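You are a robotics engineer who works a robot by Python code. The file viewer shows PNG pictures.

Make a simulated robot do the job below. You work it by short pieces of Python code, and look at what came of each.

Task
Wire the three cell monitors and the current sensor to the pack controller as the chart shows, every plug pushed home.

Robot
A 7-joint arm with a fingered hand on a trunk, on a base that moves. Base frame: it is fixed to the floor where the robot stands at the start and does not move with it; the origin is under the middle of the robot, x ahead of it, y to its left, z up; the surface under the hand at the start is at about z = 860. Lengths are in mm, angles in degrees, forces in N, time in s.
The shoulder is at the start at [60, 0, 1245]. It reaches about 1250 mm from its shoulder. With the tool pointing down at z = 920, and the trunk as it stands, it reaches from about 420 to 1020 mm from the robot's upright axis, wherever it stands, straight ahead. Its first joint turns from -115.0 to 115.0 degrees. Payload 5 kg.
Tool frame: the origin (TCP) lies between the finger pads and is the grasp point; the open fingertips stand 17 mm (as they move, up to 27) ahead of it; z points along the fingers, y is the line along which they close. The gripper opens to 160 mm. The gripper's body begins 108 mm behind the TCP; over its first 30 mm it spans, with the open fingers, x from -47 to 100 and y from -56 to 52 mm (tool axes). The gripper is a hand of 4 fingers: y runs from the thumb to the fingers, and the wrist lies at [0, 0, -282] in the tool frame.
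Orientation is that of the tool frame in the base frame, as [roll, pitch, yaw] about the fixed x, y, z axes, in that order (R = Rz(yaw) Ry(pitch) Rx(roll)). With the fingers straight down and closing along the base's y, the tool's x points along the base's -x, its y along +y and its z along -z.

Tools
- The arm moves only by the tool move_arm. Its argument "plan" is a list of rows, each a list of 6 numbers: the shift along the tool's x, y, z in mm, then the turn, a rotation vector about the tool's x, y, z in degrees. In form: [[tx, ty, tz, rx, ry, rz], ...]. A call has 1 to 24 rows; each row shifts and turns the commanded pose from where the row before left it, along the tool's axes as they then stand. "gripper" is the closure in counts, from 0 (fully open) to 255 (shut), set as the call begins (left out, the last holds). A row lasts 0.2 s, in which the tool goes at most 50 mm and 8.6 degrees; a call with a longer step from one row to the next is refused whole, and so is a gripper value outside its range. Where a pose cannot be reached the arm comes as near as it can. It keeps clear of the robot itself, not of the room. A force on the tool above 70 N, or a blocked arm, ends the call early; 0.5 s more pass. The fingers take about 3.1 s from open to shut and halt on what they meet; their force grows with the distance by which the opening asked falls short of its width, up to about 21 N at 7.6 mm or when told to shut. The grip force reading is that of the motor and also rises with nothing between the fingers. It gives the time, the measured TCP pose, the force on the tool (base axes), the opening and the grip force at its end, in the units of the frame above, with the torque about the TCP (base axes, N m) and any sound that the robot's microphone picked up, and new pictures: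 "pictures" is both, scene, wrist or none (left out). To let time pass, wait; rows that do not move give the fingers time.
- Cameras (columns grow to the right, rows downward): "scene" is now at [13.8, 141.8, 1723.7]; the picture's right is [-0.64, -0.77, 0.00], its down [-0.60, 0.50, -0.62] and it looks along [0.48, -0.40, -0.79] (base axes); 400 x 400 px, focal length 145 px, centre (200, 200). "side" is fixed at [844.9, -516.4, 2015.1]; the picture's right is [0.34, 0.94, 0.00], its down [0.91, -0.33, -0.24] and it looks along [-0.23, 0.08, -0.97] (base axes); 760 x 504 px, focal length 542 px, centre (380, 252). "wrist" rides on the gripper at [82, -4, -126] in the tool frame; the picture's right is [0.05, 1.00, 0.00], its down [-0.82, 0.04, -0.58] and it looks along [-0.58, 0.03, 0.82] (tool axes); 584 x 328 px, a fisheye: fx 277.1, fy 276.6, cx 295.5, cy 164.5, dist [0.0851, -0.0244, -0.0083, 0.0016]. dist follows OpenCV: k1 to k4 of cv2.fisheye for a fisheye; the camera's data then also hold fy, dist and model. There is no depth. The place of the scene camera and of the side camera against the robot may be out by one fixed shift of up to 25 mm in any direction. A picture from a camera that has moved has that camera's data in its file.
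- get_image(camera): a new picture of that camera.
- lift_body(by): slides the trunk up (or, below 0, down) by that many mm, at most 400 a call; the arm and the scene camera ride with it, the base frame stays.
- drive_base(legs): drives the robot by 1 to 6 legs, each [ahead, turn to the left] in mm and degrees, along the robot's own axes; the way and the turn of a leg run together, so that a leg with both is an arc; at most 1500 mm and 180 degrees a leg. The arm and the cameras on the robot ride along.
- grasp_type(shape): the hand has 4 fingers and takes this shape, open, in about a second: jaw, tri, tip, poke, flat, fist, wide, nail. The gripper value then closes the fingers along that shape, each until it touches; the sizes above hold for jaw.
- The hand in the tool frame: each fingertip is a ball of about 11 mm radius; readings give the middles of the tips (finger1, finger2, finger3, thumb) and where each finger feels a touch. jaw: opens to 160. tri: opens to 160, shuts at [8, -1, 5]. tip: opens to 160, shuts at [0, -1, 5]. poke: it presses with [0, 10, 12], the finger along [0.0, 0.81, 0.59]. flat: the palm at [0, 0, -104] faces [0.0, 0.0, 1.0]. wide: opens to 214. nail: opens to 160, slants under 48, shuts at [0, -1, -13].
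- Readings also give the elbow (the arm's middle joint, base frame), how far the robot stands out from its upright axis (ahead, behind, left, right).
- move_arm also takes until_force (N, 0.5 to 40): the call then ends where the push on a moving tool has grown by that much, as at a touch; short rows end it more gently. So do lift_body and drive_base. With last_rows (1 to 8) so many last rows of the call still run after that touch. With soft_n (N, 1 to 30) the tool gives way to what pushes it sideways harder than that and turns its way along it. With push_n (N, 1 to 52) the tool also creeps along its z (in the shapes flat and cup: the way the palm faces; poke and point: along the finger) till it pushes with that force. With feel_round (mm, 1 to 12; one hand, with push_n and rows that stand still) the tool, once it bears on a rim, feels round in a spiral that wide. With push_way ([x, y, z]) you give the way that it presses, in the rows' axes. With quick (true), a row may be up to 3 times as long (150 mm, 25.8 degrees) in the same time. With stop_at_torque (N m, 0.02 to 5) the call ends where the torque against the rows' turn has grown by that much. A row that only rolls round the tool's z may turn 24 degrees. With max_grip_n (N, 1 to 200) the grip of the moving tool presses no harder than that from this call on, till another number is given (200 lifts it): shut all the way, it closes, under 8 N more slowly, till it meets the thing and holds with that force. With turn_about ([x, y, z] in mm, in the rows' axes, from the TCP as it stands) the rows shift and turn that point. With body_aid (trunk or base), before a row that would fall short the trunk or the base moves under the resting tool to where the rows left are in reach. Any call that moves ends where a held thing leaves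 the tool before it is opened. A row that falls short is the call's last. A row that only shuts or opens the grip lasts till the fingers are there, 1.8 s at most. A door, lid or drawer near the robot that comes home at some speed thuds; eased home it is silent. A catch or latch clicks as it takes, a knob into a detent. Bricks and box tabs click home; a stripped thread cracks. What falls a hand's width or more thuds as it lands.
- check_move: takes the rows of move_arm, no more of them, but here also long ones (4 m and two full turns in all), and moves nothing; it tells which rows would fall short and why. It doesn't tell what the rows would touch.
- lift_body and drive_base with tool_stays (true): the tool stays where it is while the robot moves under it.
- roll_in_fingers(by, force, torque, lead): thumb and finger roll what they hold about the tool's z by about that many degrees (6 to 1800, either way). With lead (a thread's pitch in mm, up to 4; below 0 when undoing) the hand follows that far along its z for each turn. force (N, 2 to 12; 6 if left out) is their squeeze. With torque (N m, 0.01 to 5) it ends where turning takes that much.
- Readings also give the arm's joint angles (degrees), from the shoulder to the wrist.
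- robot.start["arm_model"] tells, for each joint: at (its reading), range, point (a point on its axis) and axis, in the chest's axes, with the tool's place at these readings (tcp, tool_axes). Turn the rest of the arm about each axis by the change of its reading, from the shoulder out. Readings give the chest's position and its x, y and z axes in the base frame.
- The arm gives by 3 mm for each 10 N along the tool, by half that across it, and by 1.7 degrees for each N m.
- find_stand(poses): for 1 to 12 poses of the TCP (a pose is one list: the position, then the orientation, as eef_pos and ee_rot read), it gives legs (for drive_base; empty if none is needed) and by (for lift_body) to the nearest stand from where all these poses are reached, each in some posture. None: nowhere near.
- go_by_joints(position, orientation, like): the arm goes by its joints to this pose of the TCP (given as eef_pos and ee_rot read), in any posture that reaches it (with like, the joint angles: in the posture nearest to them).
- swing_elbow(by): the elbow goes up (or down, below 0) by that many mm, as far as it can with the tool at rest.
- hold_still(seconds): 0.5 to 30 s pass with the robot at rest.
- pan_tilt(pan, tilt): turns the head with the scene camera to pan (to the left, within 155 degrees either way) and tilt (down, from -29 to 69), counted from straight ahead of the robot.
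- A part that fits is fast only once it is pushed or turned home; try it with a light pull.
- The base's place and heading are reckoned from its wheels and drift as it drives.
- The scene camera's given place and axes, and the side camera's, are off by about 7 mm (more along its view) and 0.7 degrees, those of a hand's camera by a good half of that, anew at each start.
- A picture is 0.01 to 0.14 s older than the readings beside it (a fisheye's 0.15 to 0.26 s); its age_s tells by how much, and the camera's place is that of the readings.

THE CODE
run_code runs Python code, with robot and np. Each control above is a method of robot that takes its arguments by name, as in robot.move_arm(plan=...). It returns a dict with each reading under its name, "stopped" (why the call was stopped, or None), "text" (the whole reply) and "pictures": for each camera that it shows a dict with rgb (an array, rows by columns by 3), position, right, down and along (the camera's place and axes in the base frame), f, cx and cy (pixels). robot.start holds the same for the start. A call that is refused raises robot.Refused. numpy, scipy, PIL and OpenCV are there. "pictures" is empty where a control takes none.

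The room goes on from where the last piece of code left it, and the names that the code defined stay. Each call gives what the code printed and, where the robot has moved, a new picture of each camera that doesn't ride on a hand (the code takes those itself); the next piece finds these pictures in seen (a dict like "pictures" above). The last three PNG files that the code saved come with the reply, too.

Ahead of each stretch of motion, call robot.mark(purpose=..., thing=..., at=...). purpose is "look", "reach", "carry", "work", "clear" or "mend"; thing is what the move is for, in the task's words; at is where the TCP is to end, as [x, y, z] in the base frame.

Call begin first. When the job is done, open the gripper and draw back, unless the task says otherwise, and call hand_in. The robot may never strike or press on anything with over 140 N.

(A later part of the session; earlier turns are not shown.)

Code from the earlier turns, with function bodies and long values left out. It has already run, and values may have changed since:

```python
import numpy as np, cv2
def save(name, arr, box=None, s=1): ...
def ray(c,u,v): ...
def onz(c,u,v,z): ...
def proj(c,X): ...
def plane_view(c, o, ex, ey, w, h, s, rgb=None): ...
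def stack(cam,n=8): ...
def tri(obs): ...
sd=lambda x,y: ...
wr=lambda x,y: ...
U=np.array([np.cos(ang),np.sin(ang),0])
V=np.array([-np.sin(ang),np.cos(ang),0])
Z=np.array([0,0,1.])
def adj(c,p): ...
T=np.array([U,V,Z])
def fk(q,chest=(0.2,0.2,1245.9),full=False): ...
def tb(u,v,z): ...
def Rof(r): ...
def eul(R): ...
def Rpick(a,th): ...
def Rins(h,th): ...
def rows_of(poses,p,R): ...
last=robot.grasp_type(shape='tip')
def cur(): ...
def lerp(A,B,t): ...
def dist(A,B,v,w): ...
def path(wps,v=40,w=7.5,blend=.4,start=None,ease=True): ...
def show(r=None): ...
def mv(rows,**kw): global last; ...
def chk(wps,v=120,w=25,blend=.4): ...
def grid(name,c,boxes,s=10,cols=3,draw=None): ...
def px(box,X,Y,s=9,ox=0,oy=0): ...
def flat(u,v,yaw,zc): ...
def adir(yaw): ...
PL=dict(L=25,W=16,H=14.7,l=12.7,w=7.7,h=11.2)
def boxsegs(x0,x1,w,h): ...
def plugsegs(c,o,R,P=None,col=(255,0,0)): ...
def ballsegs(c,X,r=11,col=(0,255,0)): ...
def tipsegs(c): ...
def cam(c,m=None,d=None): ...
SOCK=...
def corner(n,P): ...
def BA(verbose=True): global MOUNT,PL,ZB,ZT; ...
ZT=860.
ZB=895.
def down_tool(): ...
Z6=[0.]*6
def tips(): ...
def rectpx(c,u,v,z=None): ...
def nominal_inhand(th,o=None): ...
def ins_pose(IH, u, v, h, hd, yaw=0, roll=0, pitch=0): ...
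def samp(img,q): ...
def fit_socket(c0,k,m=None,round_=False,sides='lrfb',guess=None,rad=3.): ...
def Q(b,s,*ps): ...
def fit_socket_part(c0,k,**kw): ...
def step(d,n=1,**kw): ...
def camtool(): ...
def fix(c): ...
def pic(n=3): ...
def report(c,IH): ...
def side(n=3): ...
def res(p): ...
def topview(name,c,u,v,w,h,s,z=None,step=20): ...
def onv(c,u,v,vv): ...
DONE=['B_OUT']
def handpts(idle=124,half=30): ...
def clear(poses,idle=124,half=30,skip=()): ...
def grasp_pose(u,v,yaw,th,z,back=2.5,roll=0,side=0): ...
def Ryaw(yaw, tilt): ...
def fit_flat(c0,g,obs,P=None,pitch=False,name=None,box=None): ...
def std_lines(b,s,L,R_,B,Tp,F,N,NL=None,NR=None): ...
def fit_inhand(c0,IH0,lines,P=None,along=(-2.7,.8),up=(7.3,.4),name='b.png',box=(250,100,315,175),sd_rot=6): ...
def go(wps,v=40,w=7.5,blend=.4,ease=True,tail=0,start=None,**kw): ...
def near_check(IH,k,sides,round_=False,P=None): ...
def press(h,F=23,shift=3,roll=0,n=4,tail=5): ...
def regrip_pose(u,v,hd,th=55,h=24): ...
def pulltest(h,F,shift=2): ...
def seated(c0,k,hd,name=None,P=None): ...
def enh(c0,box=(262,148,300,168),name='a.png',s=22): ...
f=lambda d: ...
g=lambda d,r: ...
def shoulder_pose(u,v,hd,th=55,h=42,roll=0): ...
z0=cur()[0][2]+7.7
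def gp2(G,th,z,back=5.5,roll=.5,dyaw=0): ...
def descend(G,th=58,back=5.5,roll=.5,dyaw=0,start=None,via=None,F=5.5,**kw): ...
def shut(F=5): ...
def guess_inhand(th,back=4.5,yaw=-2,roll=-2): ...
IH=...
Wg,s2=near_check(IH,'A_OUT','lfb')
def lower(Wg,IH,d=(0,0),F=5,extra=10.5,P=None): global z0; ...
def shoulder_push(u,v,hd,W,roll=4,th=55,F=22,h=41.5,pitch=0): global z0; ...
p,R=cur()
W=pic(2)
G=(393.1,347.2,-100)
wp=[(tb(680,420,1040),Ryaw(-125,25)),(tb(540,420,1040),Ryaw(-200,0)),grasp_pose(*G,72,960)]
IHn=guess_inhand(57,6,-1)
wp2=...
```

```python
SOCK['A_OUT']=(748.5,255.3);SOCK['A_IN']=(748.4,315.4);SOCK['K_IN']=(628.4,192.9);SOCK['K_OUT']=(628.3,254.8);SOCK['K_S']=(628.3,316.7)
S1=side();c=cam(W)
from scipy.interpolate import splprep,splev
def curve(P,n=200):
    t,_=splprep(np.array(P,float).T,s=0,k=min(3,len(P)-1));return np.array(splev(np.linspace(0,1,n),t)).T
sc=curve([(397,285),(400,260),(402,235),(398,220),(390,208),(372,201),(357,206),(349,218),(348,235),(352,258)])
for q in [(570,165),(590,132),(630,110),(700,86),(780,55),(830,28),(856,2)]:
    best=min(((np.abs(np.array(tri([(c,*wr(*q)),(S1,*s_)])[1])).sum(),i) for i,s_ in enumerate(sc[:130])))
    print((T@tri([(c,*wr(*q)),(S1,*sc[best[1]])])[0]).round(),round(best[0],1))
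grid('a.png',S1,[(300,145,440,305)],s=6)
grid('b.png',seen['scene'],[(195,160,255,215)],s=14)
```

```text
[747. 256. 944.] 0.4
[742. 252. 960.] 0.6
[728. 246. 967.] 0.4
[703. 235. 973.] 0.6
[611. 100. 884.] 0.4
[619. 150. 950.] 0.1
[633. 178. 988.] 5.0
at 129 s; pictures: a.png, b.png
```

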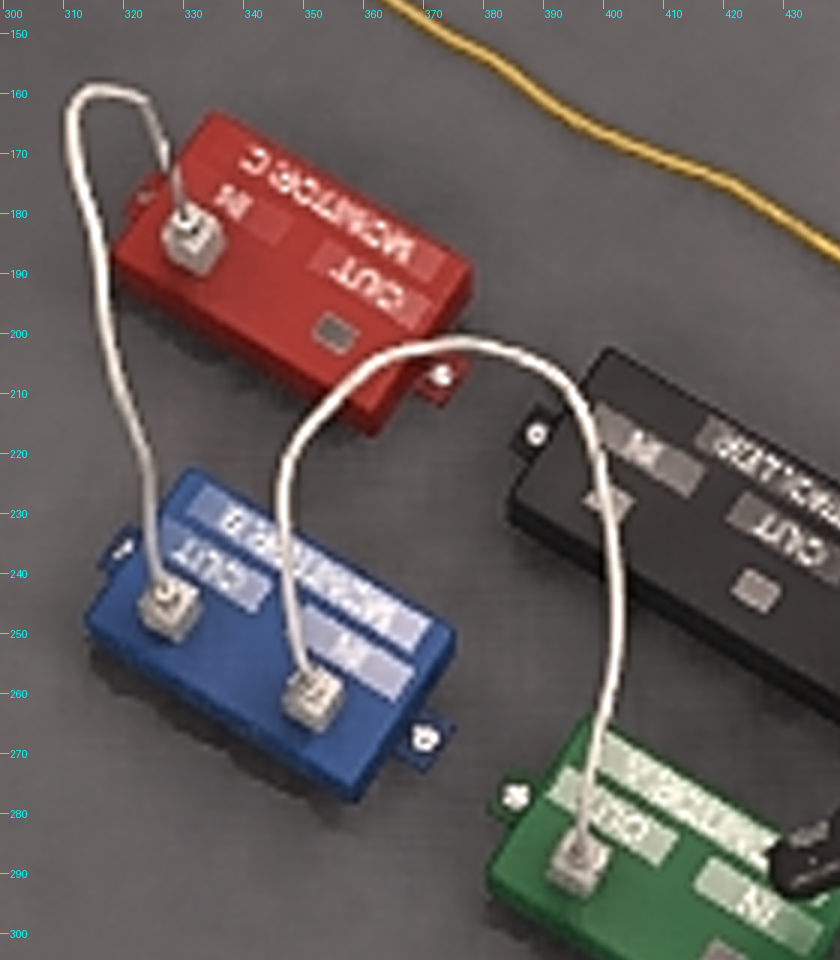

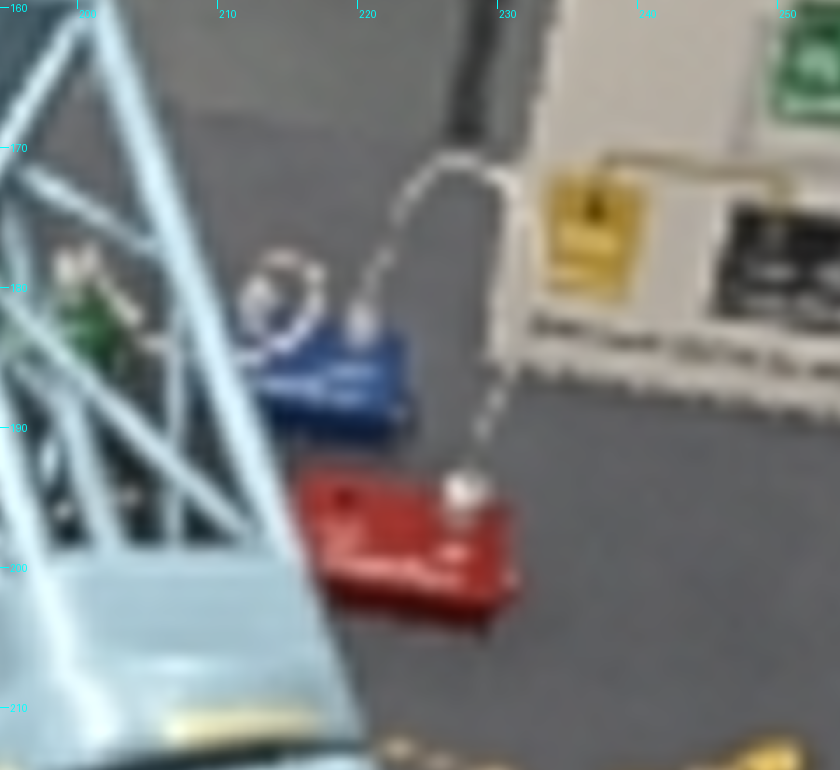

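```python
robot.mark(purpose='reach',thing='white lead plug for monitor C OUT',at=list(grasp_pose(*G,58,875)[0]))
go(wp,v=42,w=8.3)
W=pic(3);save('a.png',W['rgb'],None,2);topview('c.png',cam(W),G[0],G[1],100,80,10,z=ZT+14.7,step=10)
```

```text
t 135.6 uvz [393.  350.  962.5] rpy [179.9, 17.8, 27.5] F(uvz) [-0.5  0.4 -0.9] M [0.01 0.05 0.  ] w 28.9 gf 0.0 q [4, 34, -3, 123, -13, 39, 67] stop: None
   > joints allow a turn about the tool's z of: [180.0, -290.0]
at 136 s; pictures: scene, side, a.png, c.png
```

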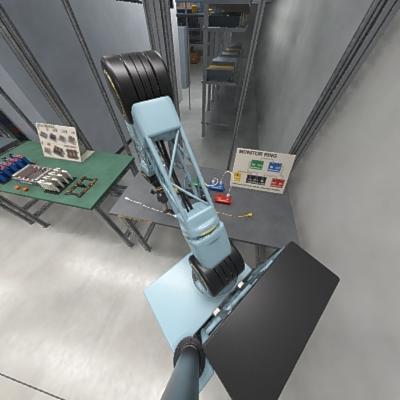

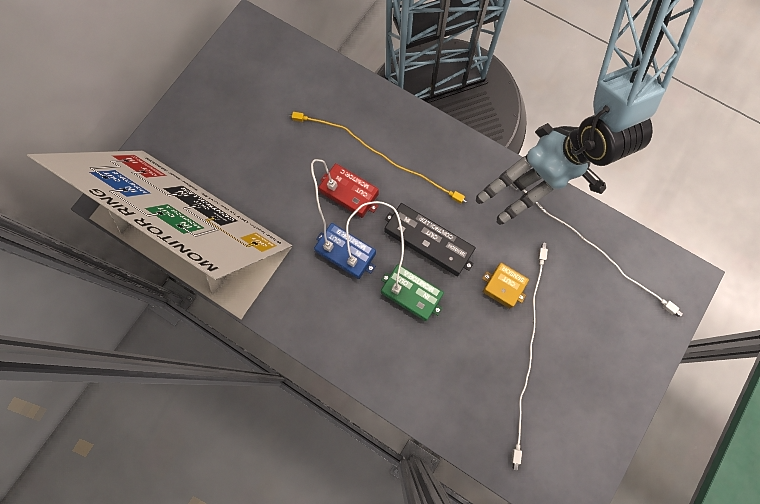

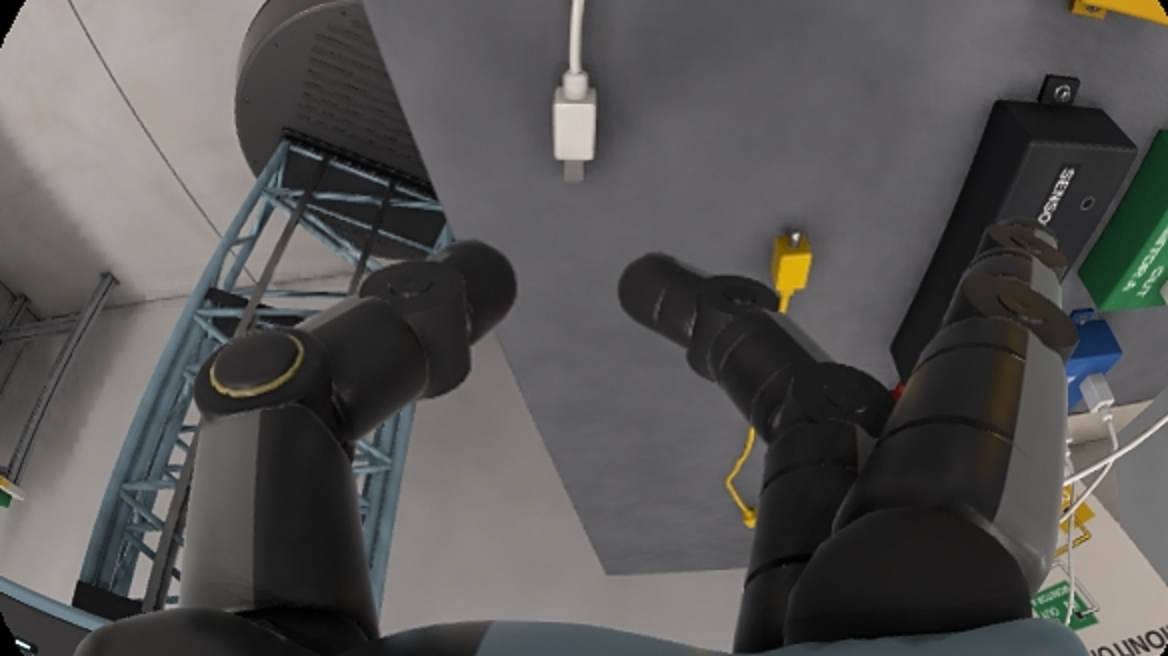

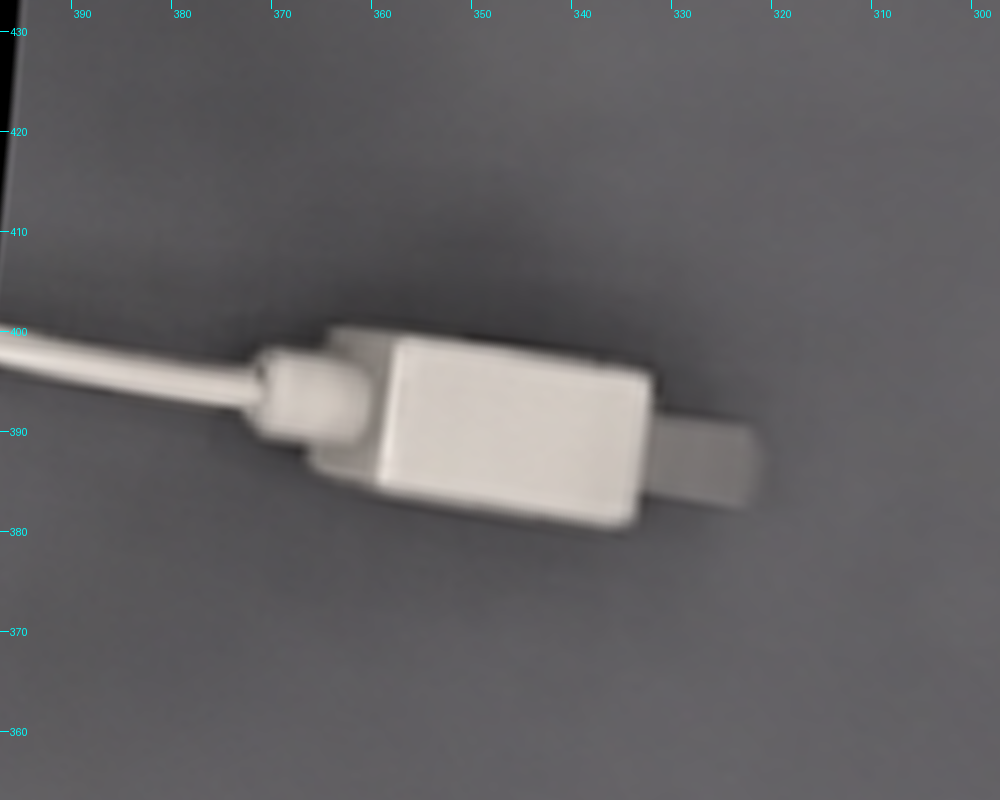

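```python
G=(390.0,345.6,-98.7)
Wd=descend(G,th=57,dyaw=-2,back=6,start=W['tcp'])
```

```text
t 137.0 uvz [393.6 353.2 881.5] rpy [-179.5, 33.0, 27.0] F(uvz) [-0.6 -0.3  0.1] M [ 0.05 -0.01 -0.02] w 28.9 gf 0.0 q [-2, 49, -5, 112, -15, 50, 73] stop: None
   > joints allow a turn about the tool's z of: [170.0, -290.0]
t 137.8 uvz [394.2 354.  880.4] rpy [-179.4, 33.1, 27.1] F(uvz) [-0.8  0.1  7.3] M [ 0.01  0.21 -0.01] w 28.8 gf 0.0 q [-2, 50, -5, 111, -15, 50, 73] stop: None
   > mean force: [0.01, 0.13, 2.28]
   > touch: [-, -, -, [8.3, -29.3, 18.0]]
   > joints allow a turn about the tool's z of: [170.0, -290.0]
tips tool [[30.3, 123.3, -12.9], [0.0, 23.4, 5.4], [-30.1, 125.6, -14.8], [0.3, -26.3, 4.2]] heights [14.0, 16.1, 48.5, 17.3]
touch [None, None, None, [8.3, -29.3, 18.0]]
at 138 s; pictures: scene, side, a.png
```

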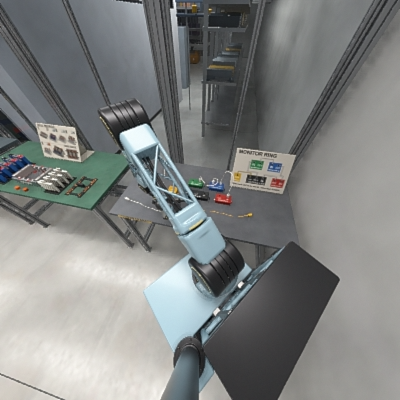

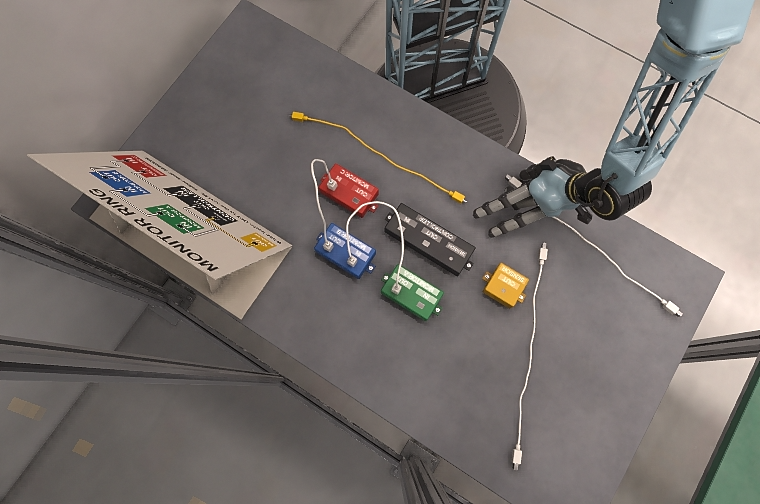

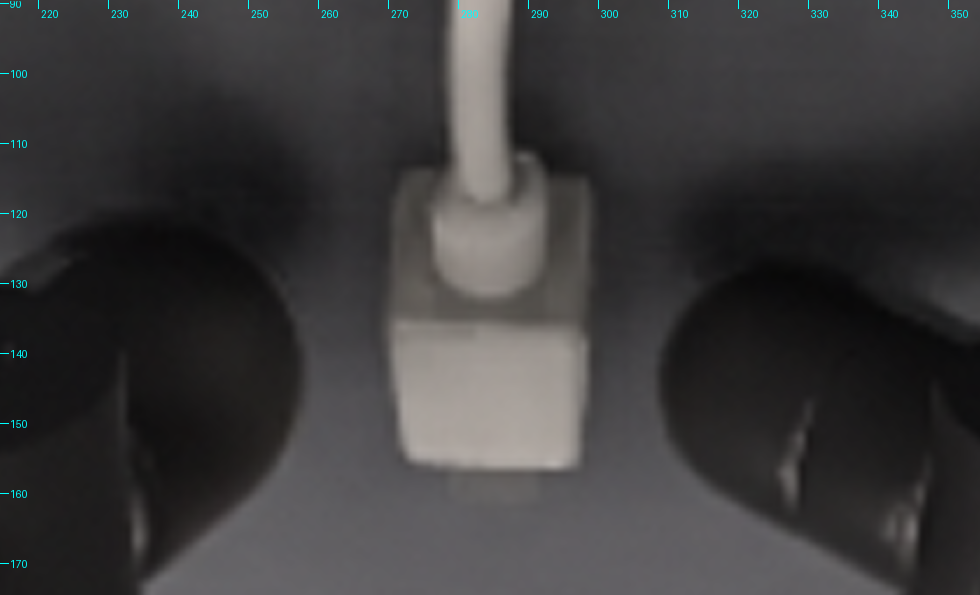

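```python
shut()
p,R=cur();IH=guess_inhand(56.5,5.5,0)
hv=ins_pose(IH,SOCK['C_OUT'][0],SOCK['C_OUT'][1]-4,22,-V)
robot.mark(purpose='carry',thing='white lead plug to monitor C OUT',at=list(hv[0]))
wp=[(tb(398,320,945),Ryaw(-272,-26)),(tb(420,210,990),Ryaw(-220,-3)),(tb(455,115,990),Ryaw(-150,22)),(tb(520,85,960),Ryaw(-95,52)),hv]
go([(p+Z*20,R)],v=10);tips()
if last['width']>9:
    chk(wp,v=60,w=12);clear(path(wp),94,19)
    go(wp,v=30,w=7.5,tail=1);tips()
Wf=pic(3);save('c.png',Wf['rgb'],None,2);grid('b.png',Wf,[(245,100,320,190)],s=11);enh(Wf)
```

```text
t 138.5 uvz [392.2 355.  880.1] rpy [-179.1, 32.9, 27.2] F(uvz) [-3.   0.3  7. ] M [0.01 0.27 0.  ] w 19.0 gf 0.1 q [-1, 50, -5, 111, -15, 50, 73] stop: None
   > touch: [-, -, -, [8.2, -26.7, 18.7]]
   > joints allow a turn about the tool's z of: [170.0, -290.0]
t 140.0 uvz [393.3 354.  899.6] rpy [-179.5, 32.9, 27.0] F(uvz) [-0.4  0.2  0.3] M [-0.02  0.02 -0.02] w 14.1 gf 9.2 q [-2, 48, -6, 112, -15, 51, 72] stop: None
   > touch: [-, [-0.1, 4.8, 5.1], -, [0.3, -9.9, 4.3]]
   > joints allow a turn about the tool's z of: [170.0, -290.0]
tips tool [[30.1, 105.4, 0.0], [-0.1, 13.0, 5.6], [-29.5, 99.6, 2.4], [-0.3, -21.3, 3.4]] heights [22.9, 35.3, 53.3, 37.5]
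touch [None, [-0.1, 4.8, 5.1], None, [0.3, -9.9, 4.3]]
19 rows: every row is in reach
clearance: {'C': (39, 29, [0.0, -23.0, 7.0]), 'C_IN': (44, 28, [0.0, -23.0, 7.0]), 'table': (23, 0, [30.0, 94.0, 5.0])}
t 147.8 uvz [630.4  83.5 948.1] rpy [-180.0, -56.8, -144.2] F(uvz) [ 1.1 -0.6  0.3] M [ 0.01 -0.04  0.  ] w 13.2 gf 9.1 q [42, 56, 19, 102, -64, 80, -107] stop: None
   > touch: [-, [-0.6, 5.9, 4.4], -, [0.5, -9.8, 3.9]]
   > joints allow a turn about the tool's z of: [360.0, -70.0]
tips tool [[30.5, 92.9, 4.3], [0.4, 14.5, 6.6], [-30.4, 93.4, 5.0], [0.0, -20.8, 3.2]] heights [111.7, 85.2, 60.3, 86.7]
touch [None, [-0.6, 5.9, 4.4], None, [0.5, -9.8, 3.9]]
at 148 s; pictures: scene, side, c.png, b.png, a.png
```

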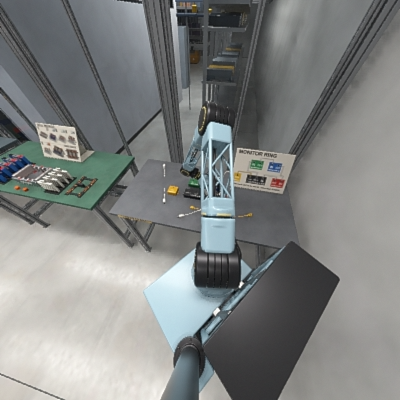

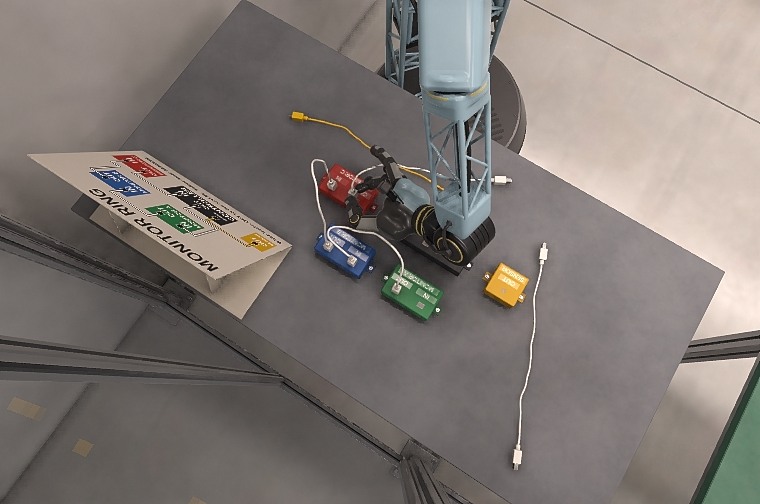

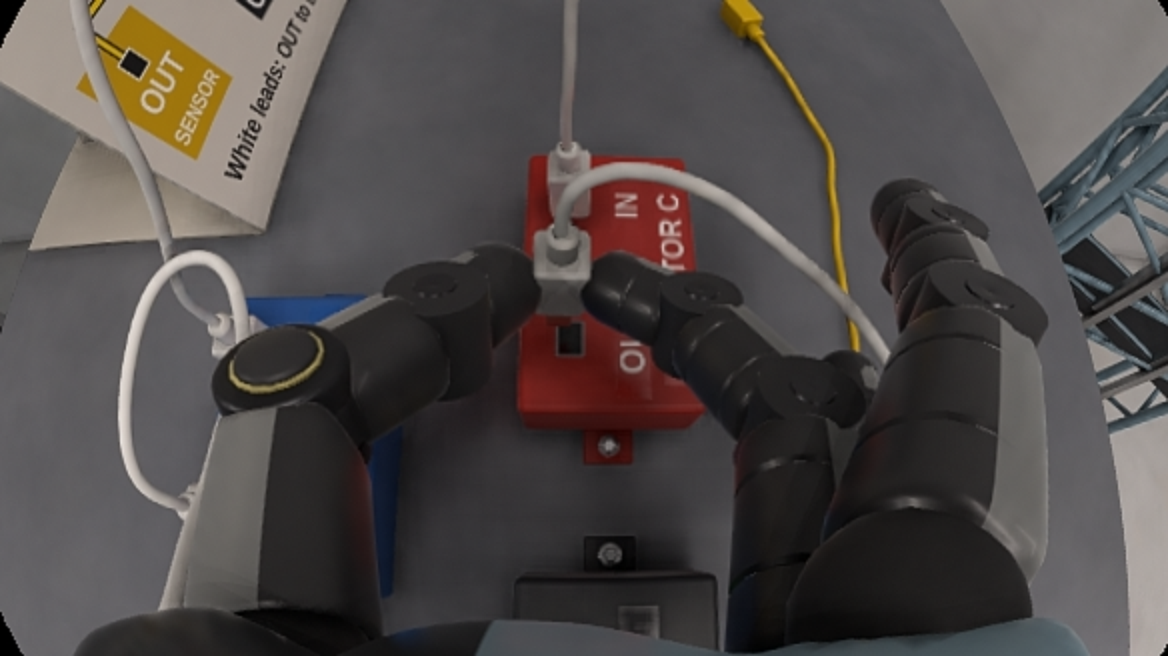

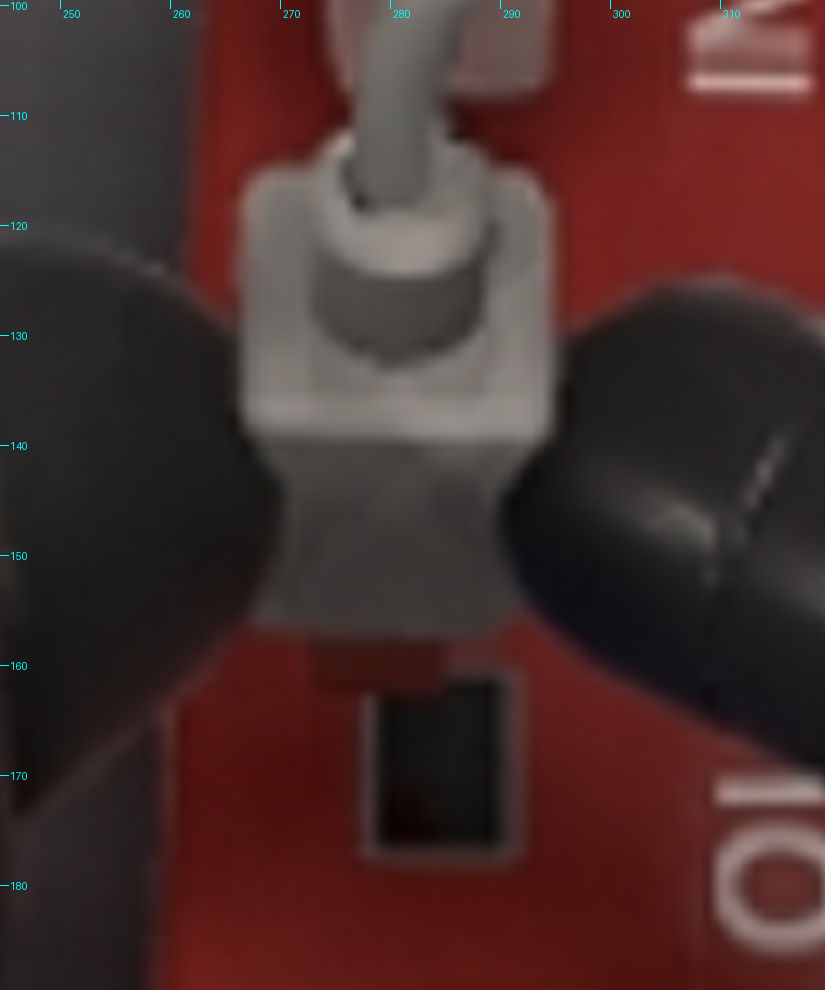

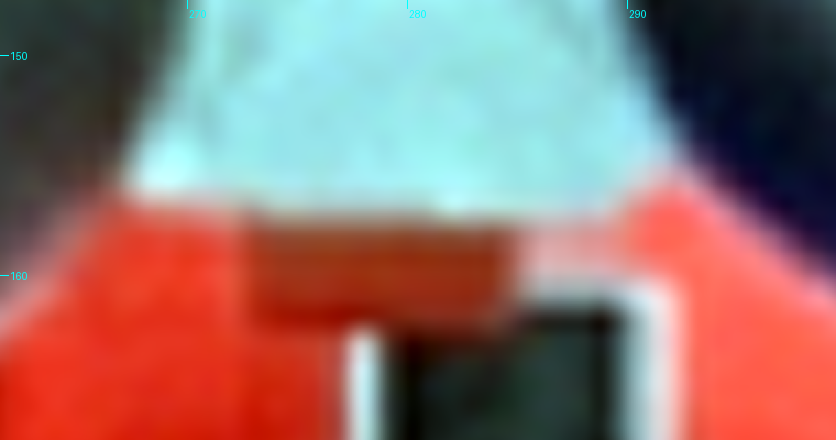

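```python
IH=fit_inhand(Wf,IH,std_lines((245,100),11,[(240,220),(240,400)],[(556,220),(555,410)],[(285,165),(510,169)],[(280,436),(520,441)],[(290,632),(480,636)],[(325,692),(425,695)],[(310,665)],[(446,660)]),along=(-5.7,.8),up=(6.9,.5),name='c.png')
report(Wf,IH);s=fit_socket(Wf,'C_OUT',sides='lfb')
p,R=ins_pose(IH,*s[:2],-12.6,-V,roll=-1);print('thumb ball at home',(T@(p+R@np.array([0,-24,9.8]))-[0,0,ZB]).round(1))
go([ins_pose(IH,s[0],s[1],3,-V,roll=-1)],v=10,w=3,tail=1,start=Wf['tcp']);tips()
Wg,s2=near_check(IH,'C_OUT','lfb')
```

```text
turn [-0.5 -1.1 -2.2] res [-0.6  1.2  0.5 -1.1  0.3  0.8 -0.6 -0.7 -0.1 -0.3  0.2 -0.3 -0.9  1. ] theta 57.6 nose tip [-22.7  -3.6  27.2] pinch in plug frame [-5.7 -0.3  6.6]
nose tip [633.5  73.1 915.2] height over top 21.5 axis lean (u,v) deg [2.2 0.8] yaw -0.9
C_OUT [629.23  74.85] score 13.9
thumb ball at home [650.3  76.5  15.5]
t 148.9 uvz [626.1  86.1 931.1] rpy [178.0, -57.5, -143.3] F(uvz) [-0.3  0.8  0.2] M [-0.02 -0.02 -0.03] w 13.5 gf 9.1 q [42, 58, 18, 100, -64, 81, -106] stop: None
   > touch: [-, [1.2, 6.2, 4.7], -, [-0.2, -10.0, 4.2]]
   > joints allow a turn about the tool's z of: [360.0, -70.0]
tips tool [[29.7, 94.8, 5.0], [0.4, 14.5, 6.6], [-29.8, 93.9, 6.0], [0.0, -20.8, 3.2]] heights [95.6, 68.6, 44.9, 69.4]
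touch [None, [1.2, 6.2, 4.7], None, [-0.2, -10.0, 4.2]]
nose tip [628.9  75.2 896.9] height over top 3.3 axis lean (u,v) deg [1.1 0. ] yaw -0.0
C_OUT [629.   76.7] score 8.9
at 149 s; pictures: scene, side, c.png, a.png, b.png
```

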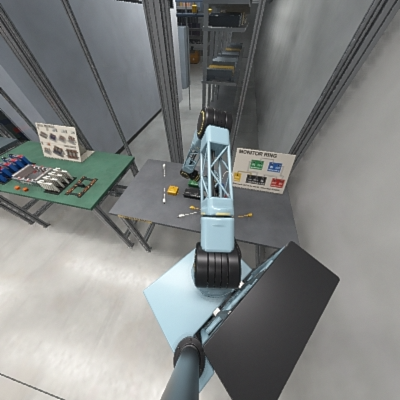

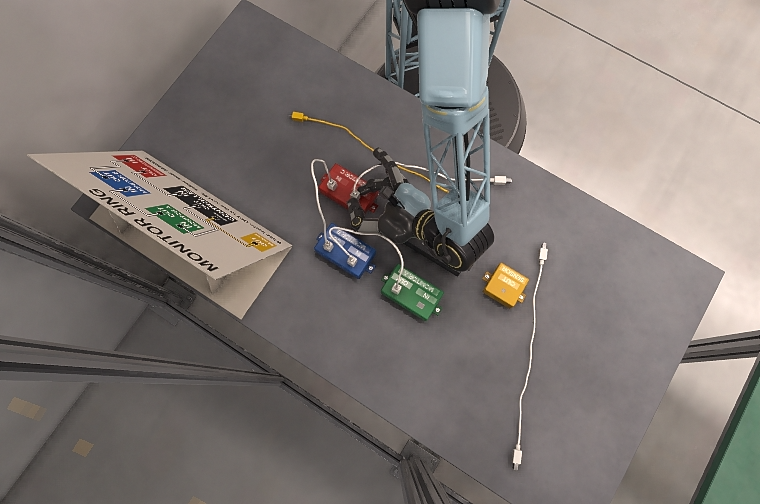

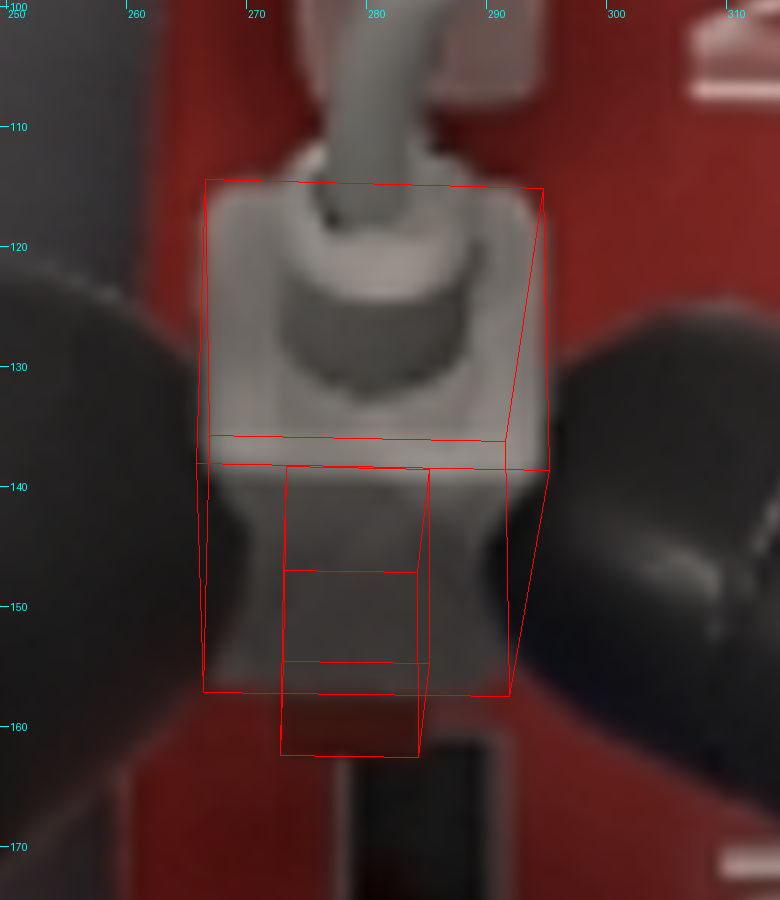

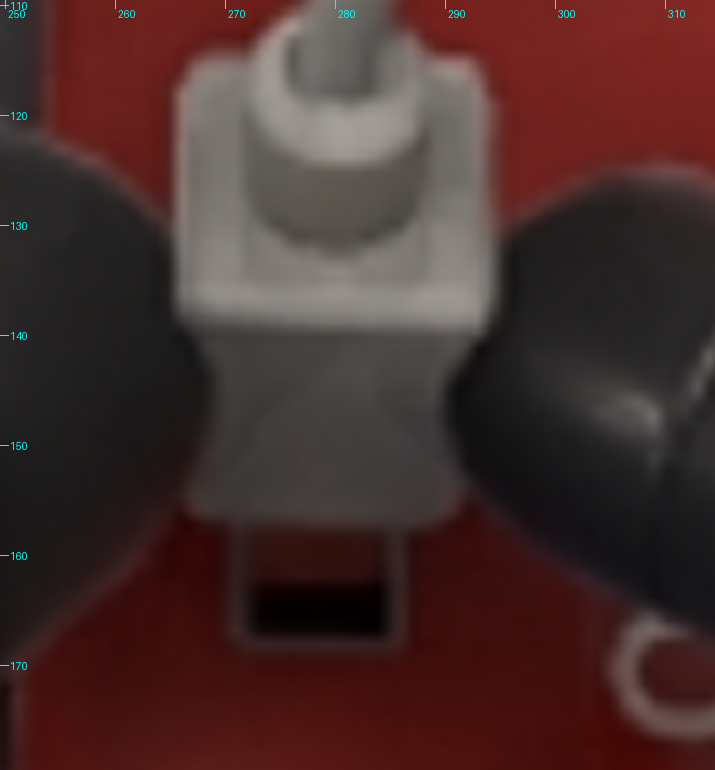

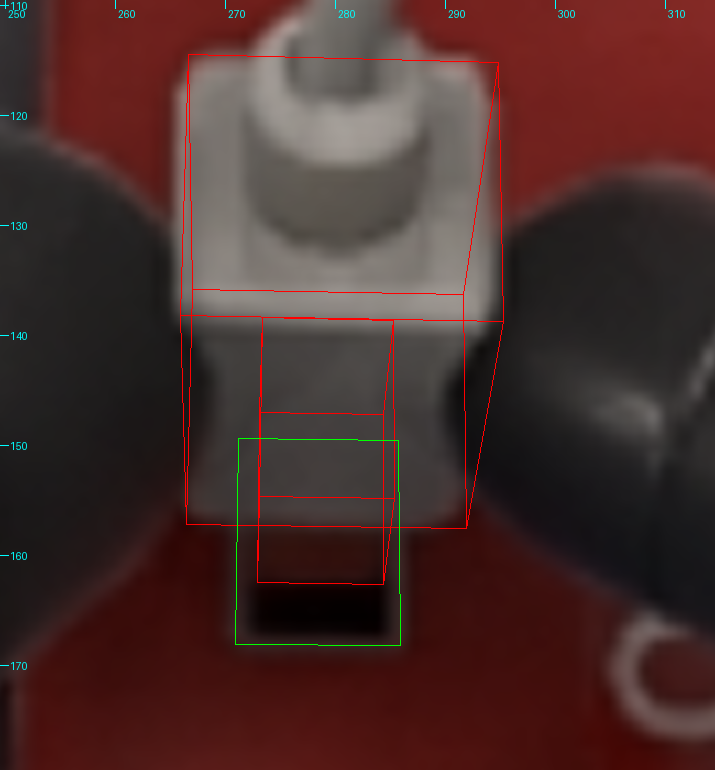

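```python
robot.mark(purpose='work',thing='white lead plug into monitor C OUT',at=list(cur()[0]-Z*16))
W=lower(Wg,IH,(-.1,1.35))
```

```text
t 150.6 uvz [625.4  86.5 927.3] rpy [178.2, -57.5, -143.5] F(uvz) [0.1 0.3 2.3] M [-0.03  0.03 -0.01] w 13.2 gf 18.2 q [42, 59, 19, 100, -64, 81, -106] stop: stopped in row 6: the force on the tool changed by as much as was asked; the commanded pose now lies on the row's line, as far along as the tool got
   > touch: [-, [-0.3, 5.7, 5.1], -, [0.0, -10.0, 3.9]]
   > joints allow a turn about the tool's z of: [360.0, -70.0]
   > stopped in row 6: the force on the tool changed by as much as was asked; the commanded pose now lies on the row's line, as far along as the tool got
depth 0.1
tips tool [[29.7, 94.8, 5.0], [0.1, 13.7, 6.0], [-29.6, 95.2, 5.3], [0.0, -20.8, 3.2]] heights [91.7, 64.8, 41.5, 65.6]
touch [None, [-0.3, 5.7, 5.1], None, [0.0, -10.0, 3.9]]
at 151 s; pictures: scene, side, b.png
```

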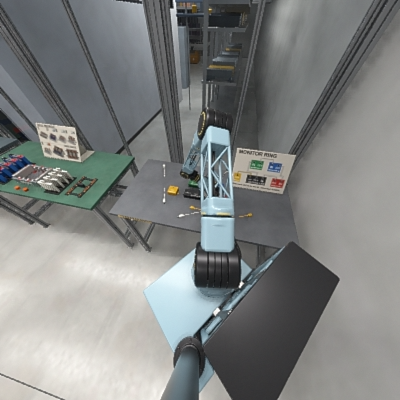

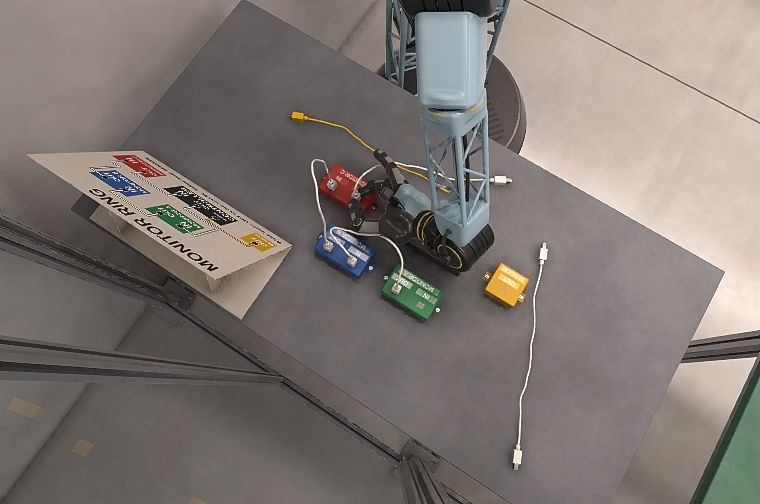

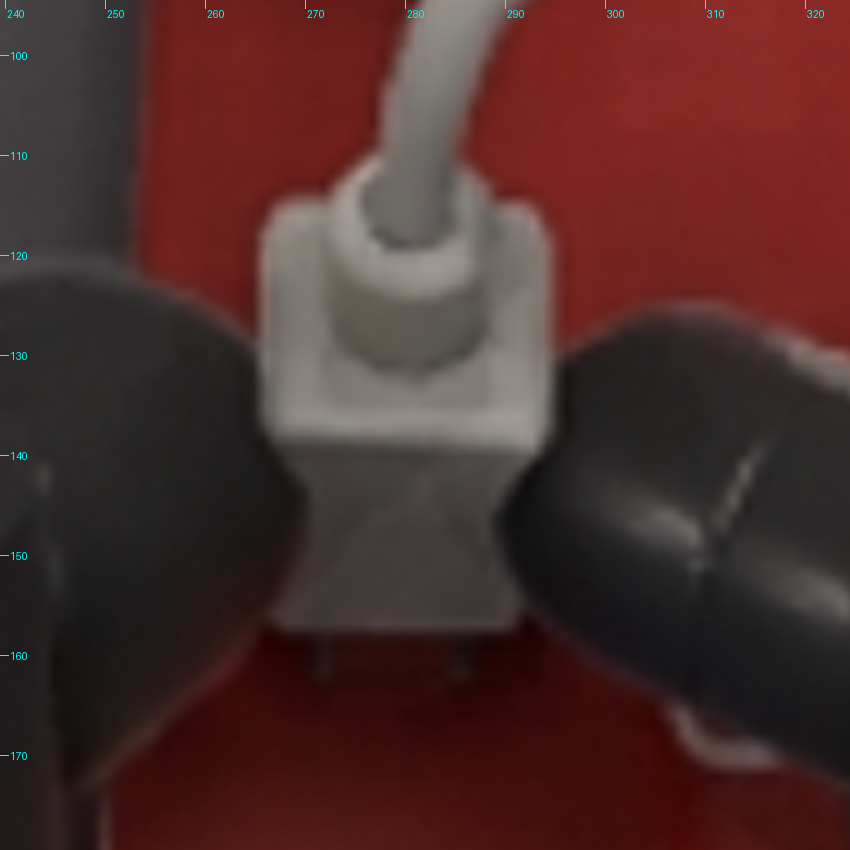

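```python
R=cur()[1];f=lambda d:[float(x) for x in R.T@d]+[0.,0.,0.]
mv([f(Z*1.2-V*.7),f(-V*.7)]+[f(-Z*1.3)]*9,until_force=6);show();print('depth',round(z0-cur()[0][2],1));tips()
W=pic(2);grid('b.png',W,[(240,95,325,180)],s=10)
```

```text
t 153.6 uvz [625.9  86.2 918.2] rpy [178.1, -57.5, -143.5] F(uvz) [-0.5  0.8  2.3] M [-0.04 -0.02 -0.03] w 12.6 gf 21.7 q [42, 59, 18, 100, -64, 81, -106] stop: stopped in row 11: the force on the tool changed by as much as was asked; the commanded pose now lies on the row's line, as far along as the tool got
   > touch: [-, [-0.2, 6.4, 4.8], -, [0.1, -9.9, 3.8]]
   > joints allow a turn about the tool's z of: [360.0, -70.0]
   > stopped in row 11: the force on the tool changed by as much as was asked; the commanded pose now lies on the row's line, as far along as the tool got
depth 9.2
tips tool [[29.7, 94.8, 5.0], [0.1, 13.7, 6.0], [-29.6, 95.2, 5.3], [-0.3, -19.6, 3.8]] heights [82.7, 55.7, 32.5, 56.0]
touch [None, [-0.2, 6.4, 4.8], None, [0.1, -9.9, 3.8]]
at 154 s; pictures: scene, side, b.png
```

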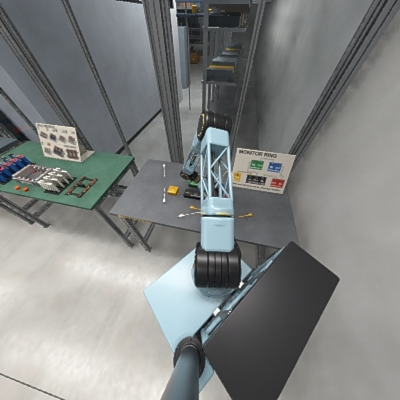

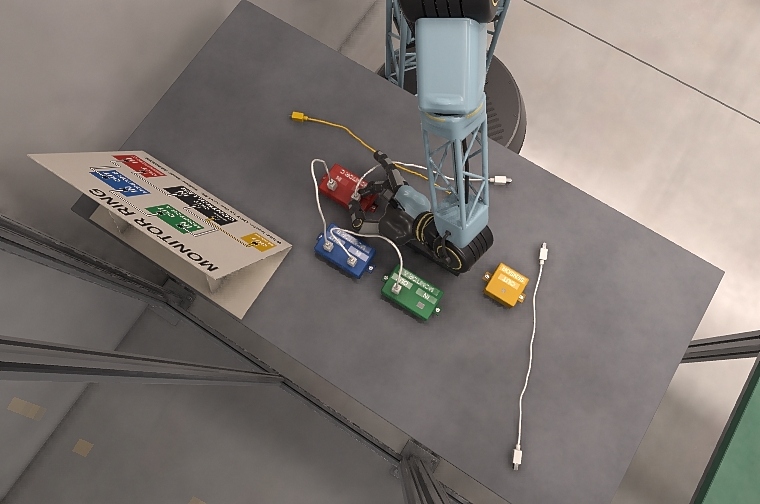

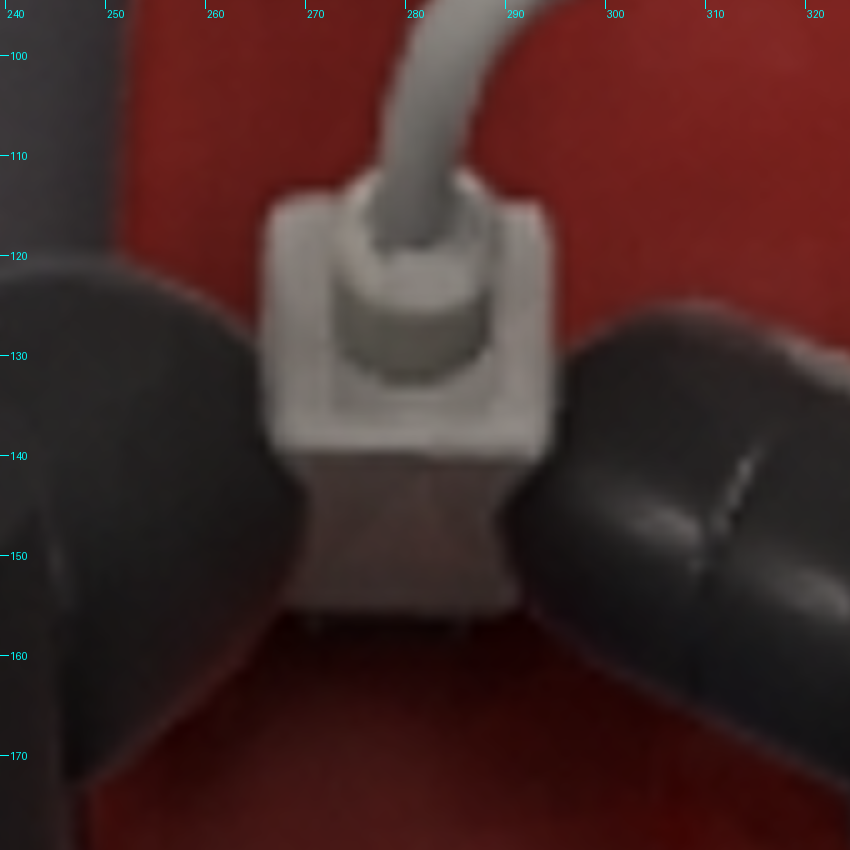

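```python
press(-V,F=24,shift=4,roll=-1,n=4,tail=4)
W=pic(2);grid('b.png',W,[(240,95,325,180)],s=10)
```

```text
t 155.5 uvz [626.6  84.6 912.3] rpy [179.9, -57.7, -145.2] F(uvz) [ 1.7  3.5 24.5] M [-0.07  0.    0.03] w 13.5 gf 21.9 q [41, 60, 18, 100, -65, 80, -104] stop: None
   > mean force: [3.39, 1.05, 19.3]
   > touch: [-, [0.2, 6.2, 5.3], -, [-0.9, -10.2, 3.5]]
   > joints allow a turn about the tool's z of: [360.0, -70.0]
   > heard: snap
tips tool [[29.7, 94.8, 5.0], [0.4, 13.8, 5.3], [-30.2, 94.1, 5.2], [-0.3, -19.6, 3.8]] heights [75.2, 50.2, 24.5, 50.4]
touch [None, [0.2, 6.2, 5.3], None, [-0.9, -10.2, 3.5]]
depth 15.1
at 155 s; pictures: scene, side, b.png
```

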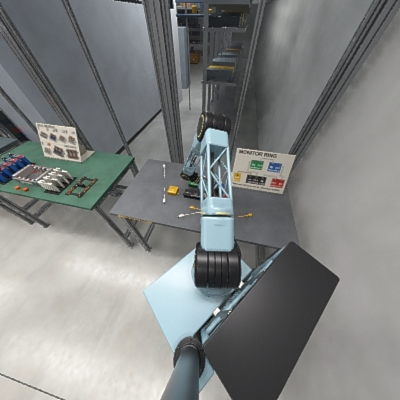

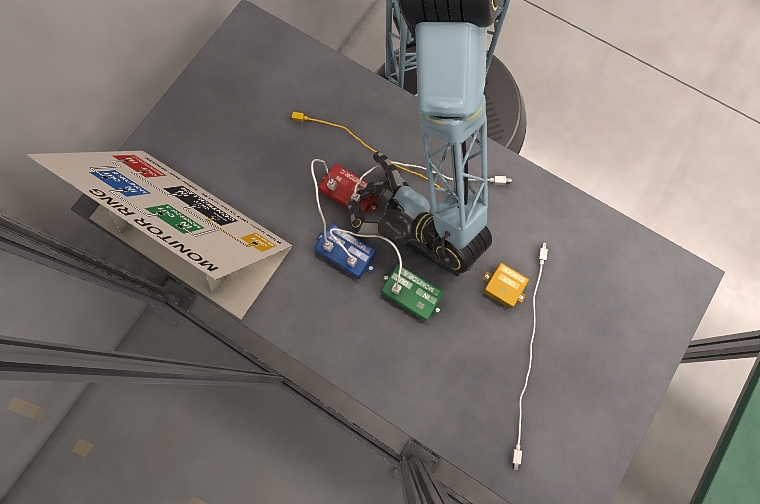

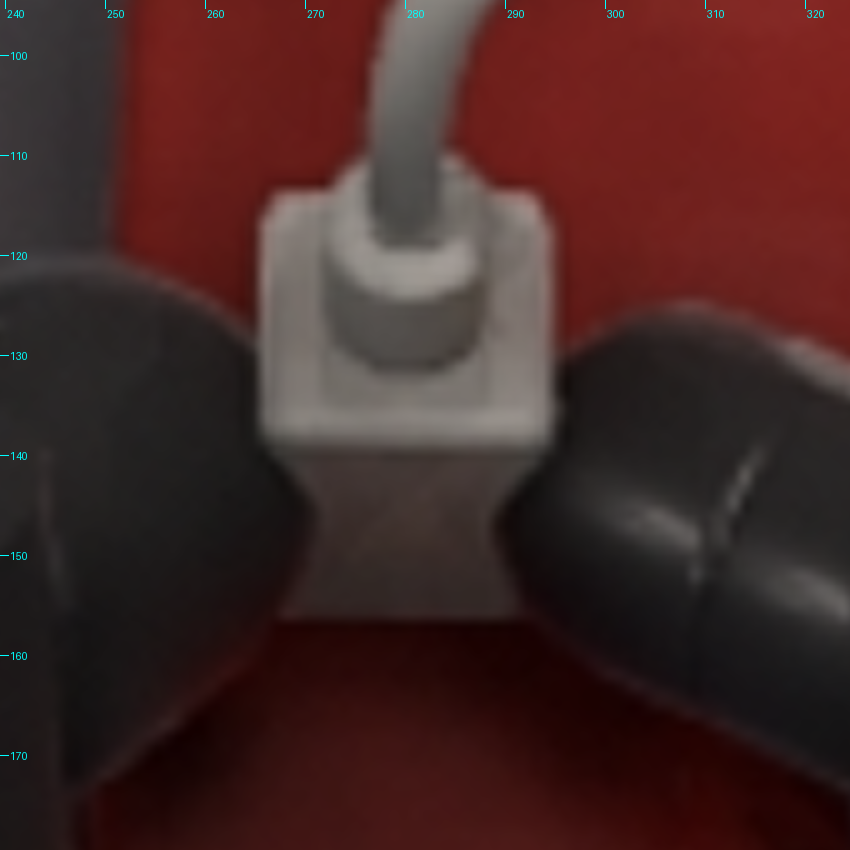

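```python
pulltest(-V,25,shift=3);DONE.append('C_OUT')
p,R=cur()
robot.mark(purpose='clear',thing='white lead plug in monitor C OUT',at=list(p+V*75+Z*40))
mv([Z6],gripper=210)
go([(p+V*40+Z*14,R),(p+V*75+Z*40-U*10,R)],v=25)
W=pic(2);grid('b.png',W,[(250,50,320,130)],s=10,draw=seated(W,'C_OUT',-V));save('a.png',W['rgb'],None,2)
S1=side();topview('c.png',S1,460,260,300,240,4)
```

```text
t 156.7 uvz [625.2  85.4 913.8] rpy [179.1, -57.2, -144.6] F(uvz) [ 1.4  0.  -8.7] M [0.05 0.04 0.  ] w 12.1 gf 21.1 q [42, 59, 18, 100, -64, 80, -105] stop: None
   > mean force: [1.38, -1.0, -8.53]
   > touch: [-, [0.0, 6.3, 4.9], -, [-0.1, -10.3, 3.8]]
   > joints allow a turn about the tool's z of: [360.0, -70.0]
rose 1.5
t 160.5 uvz [615.3 160.2 957.9] rpy [179.5, -57.1, -144.9] F(uvz) [-0.9 -0.5  0.3] M [ 0.02 -0.01 -0.01] w 28.7 gf 0.1 q [37, 57, 20, 97, -59, 85, -106] stop: None
   > joints allow a turn about the tool's z of: [360.0, -70.0]
at 160 s; pictures: scene, side, b.png, a.png, c.png
```

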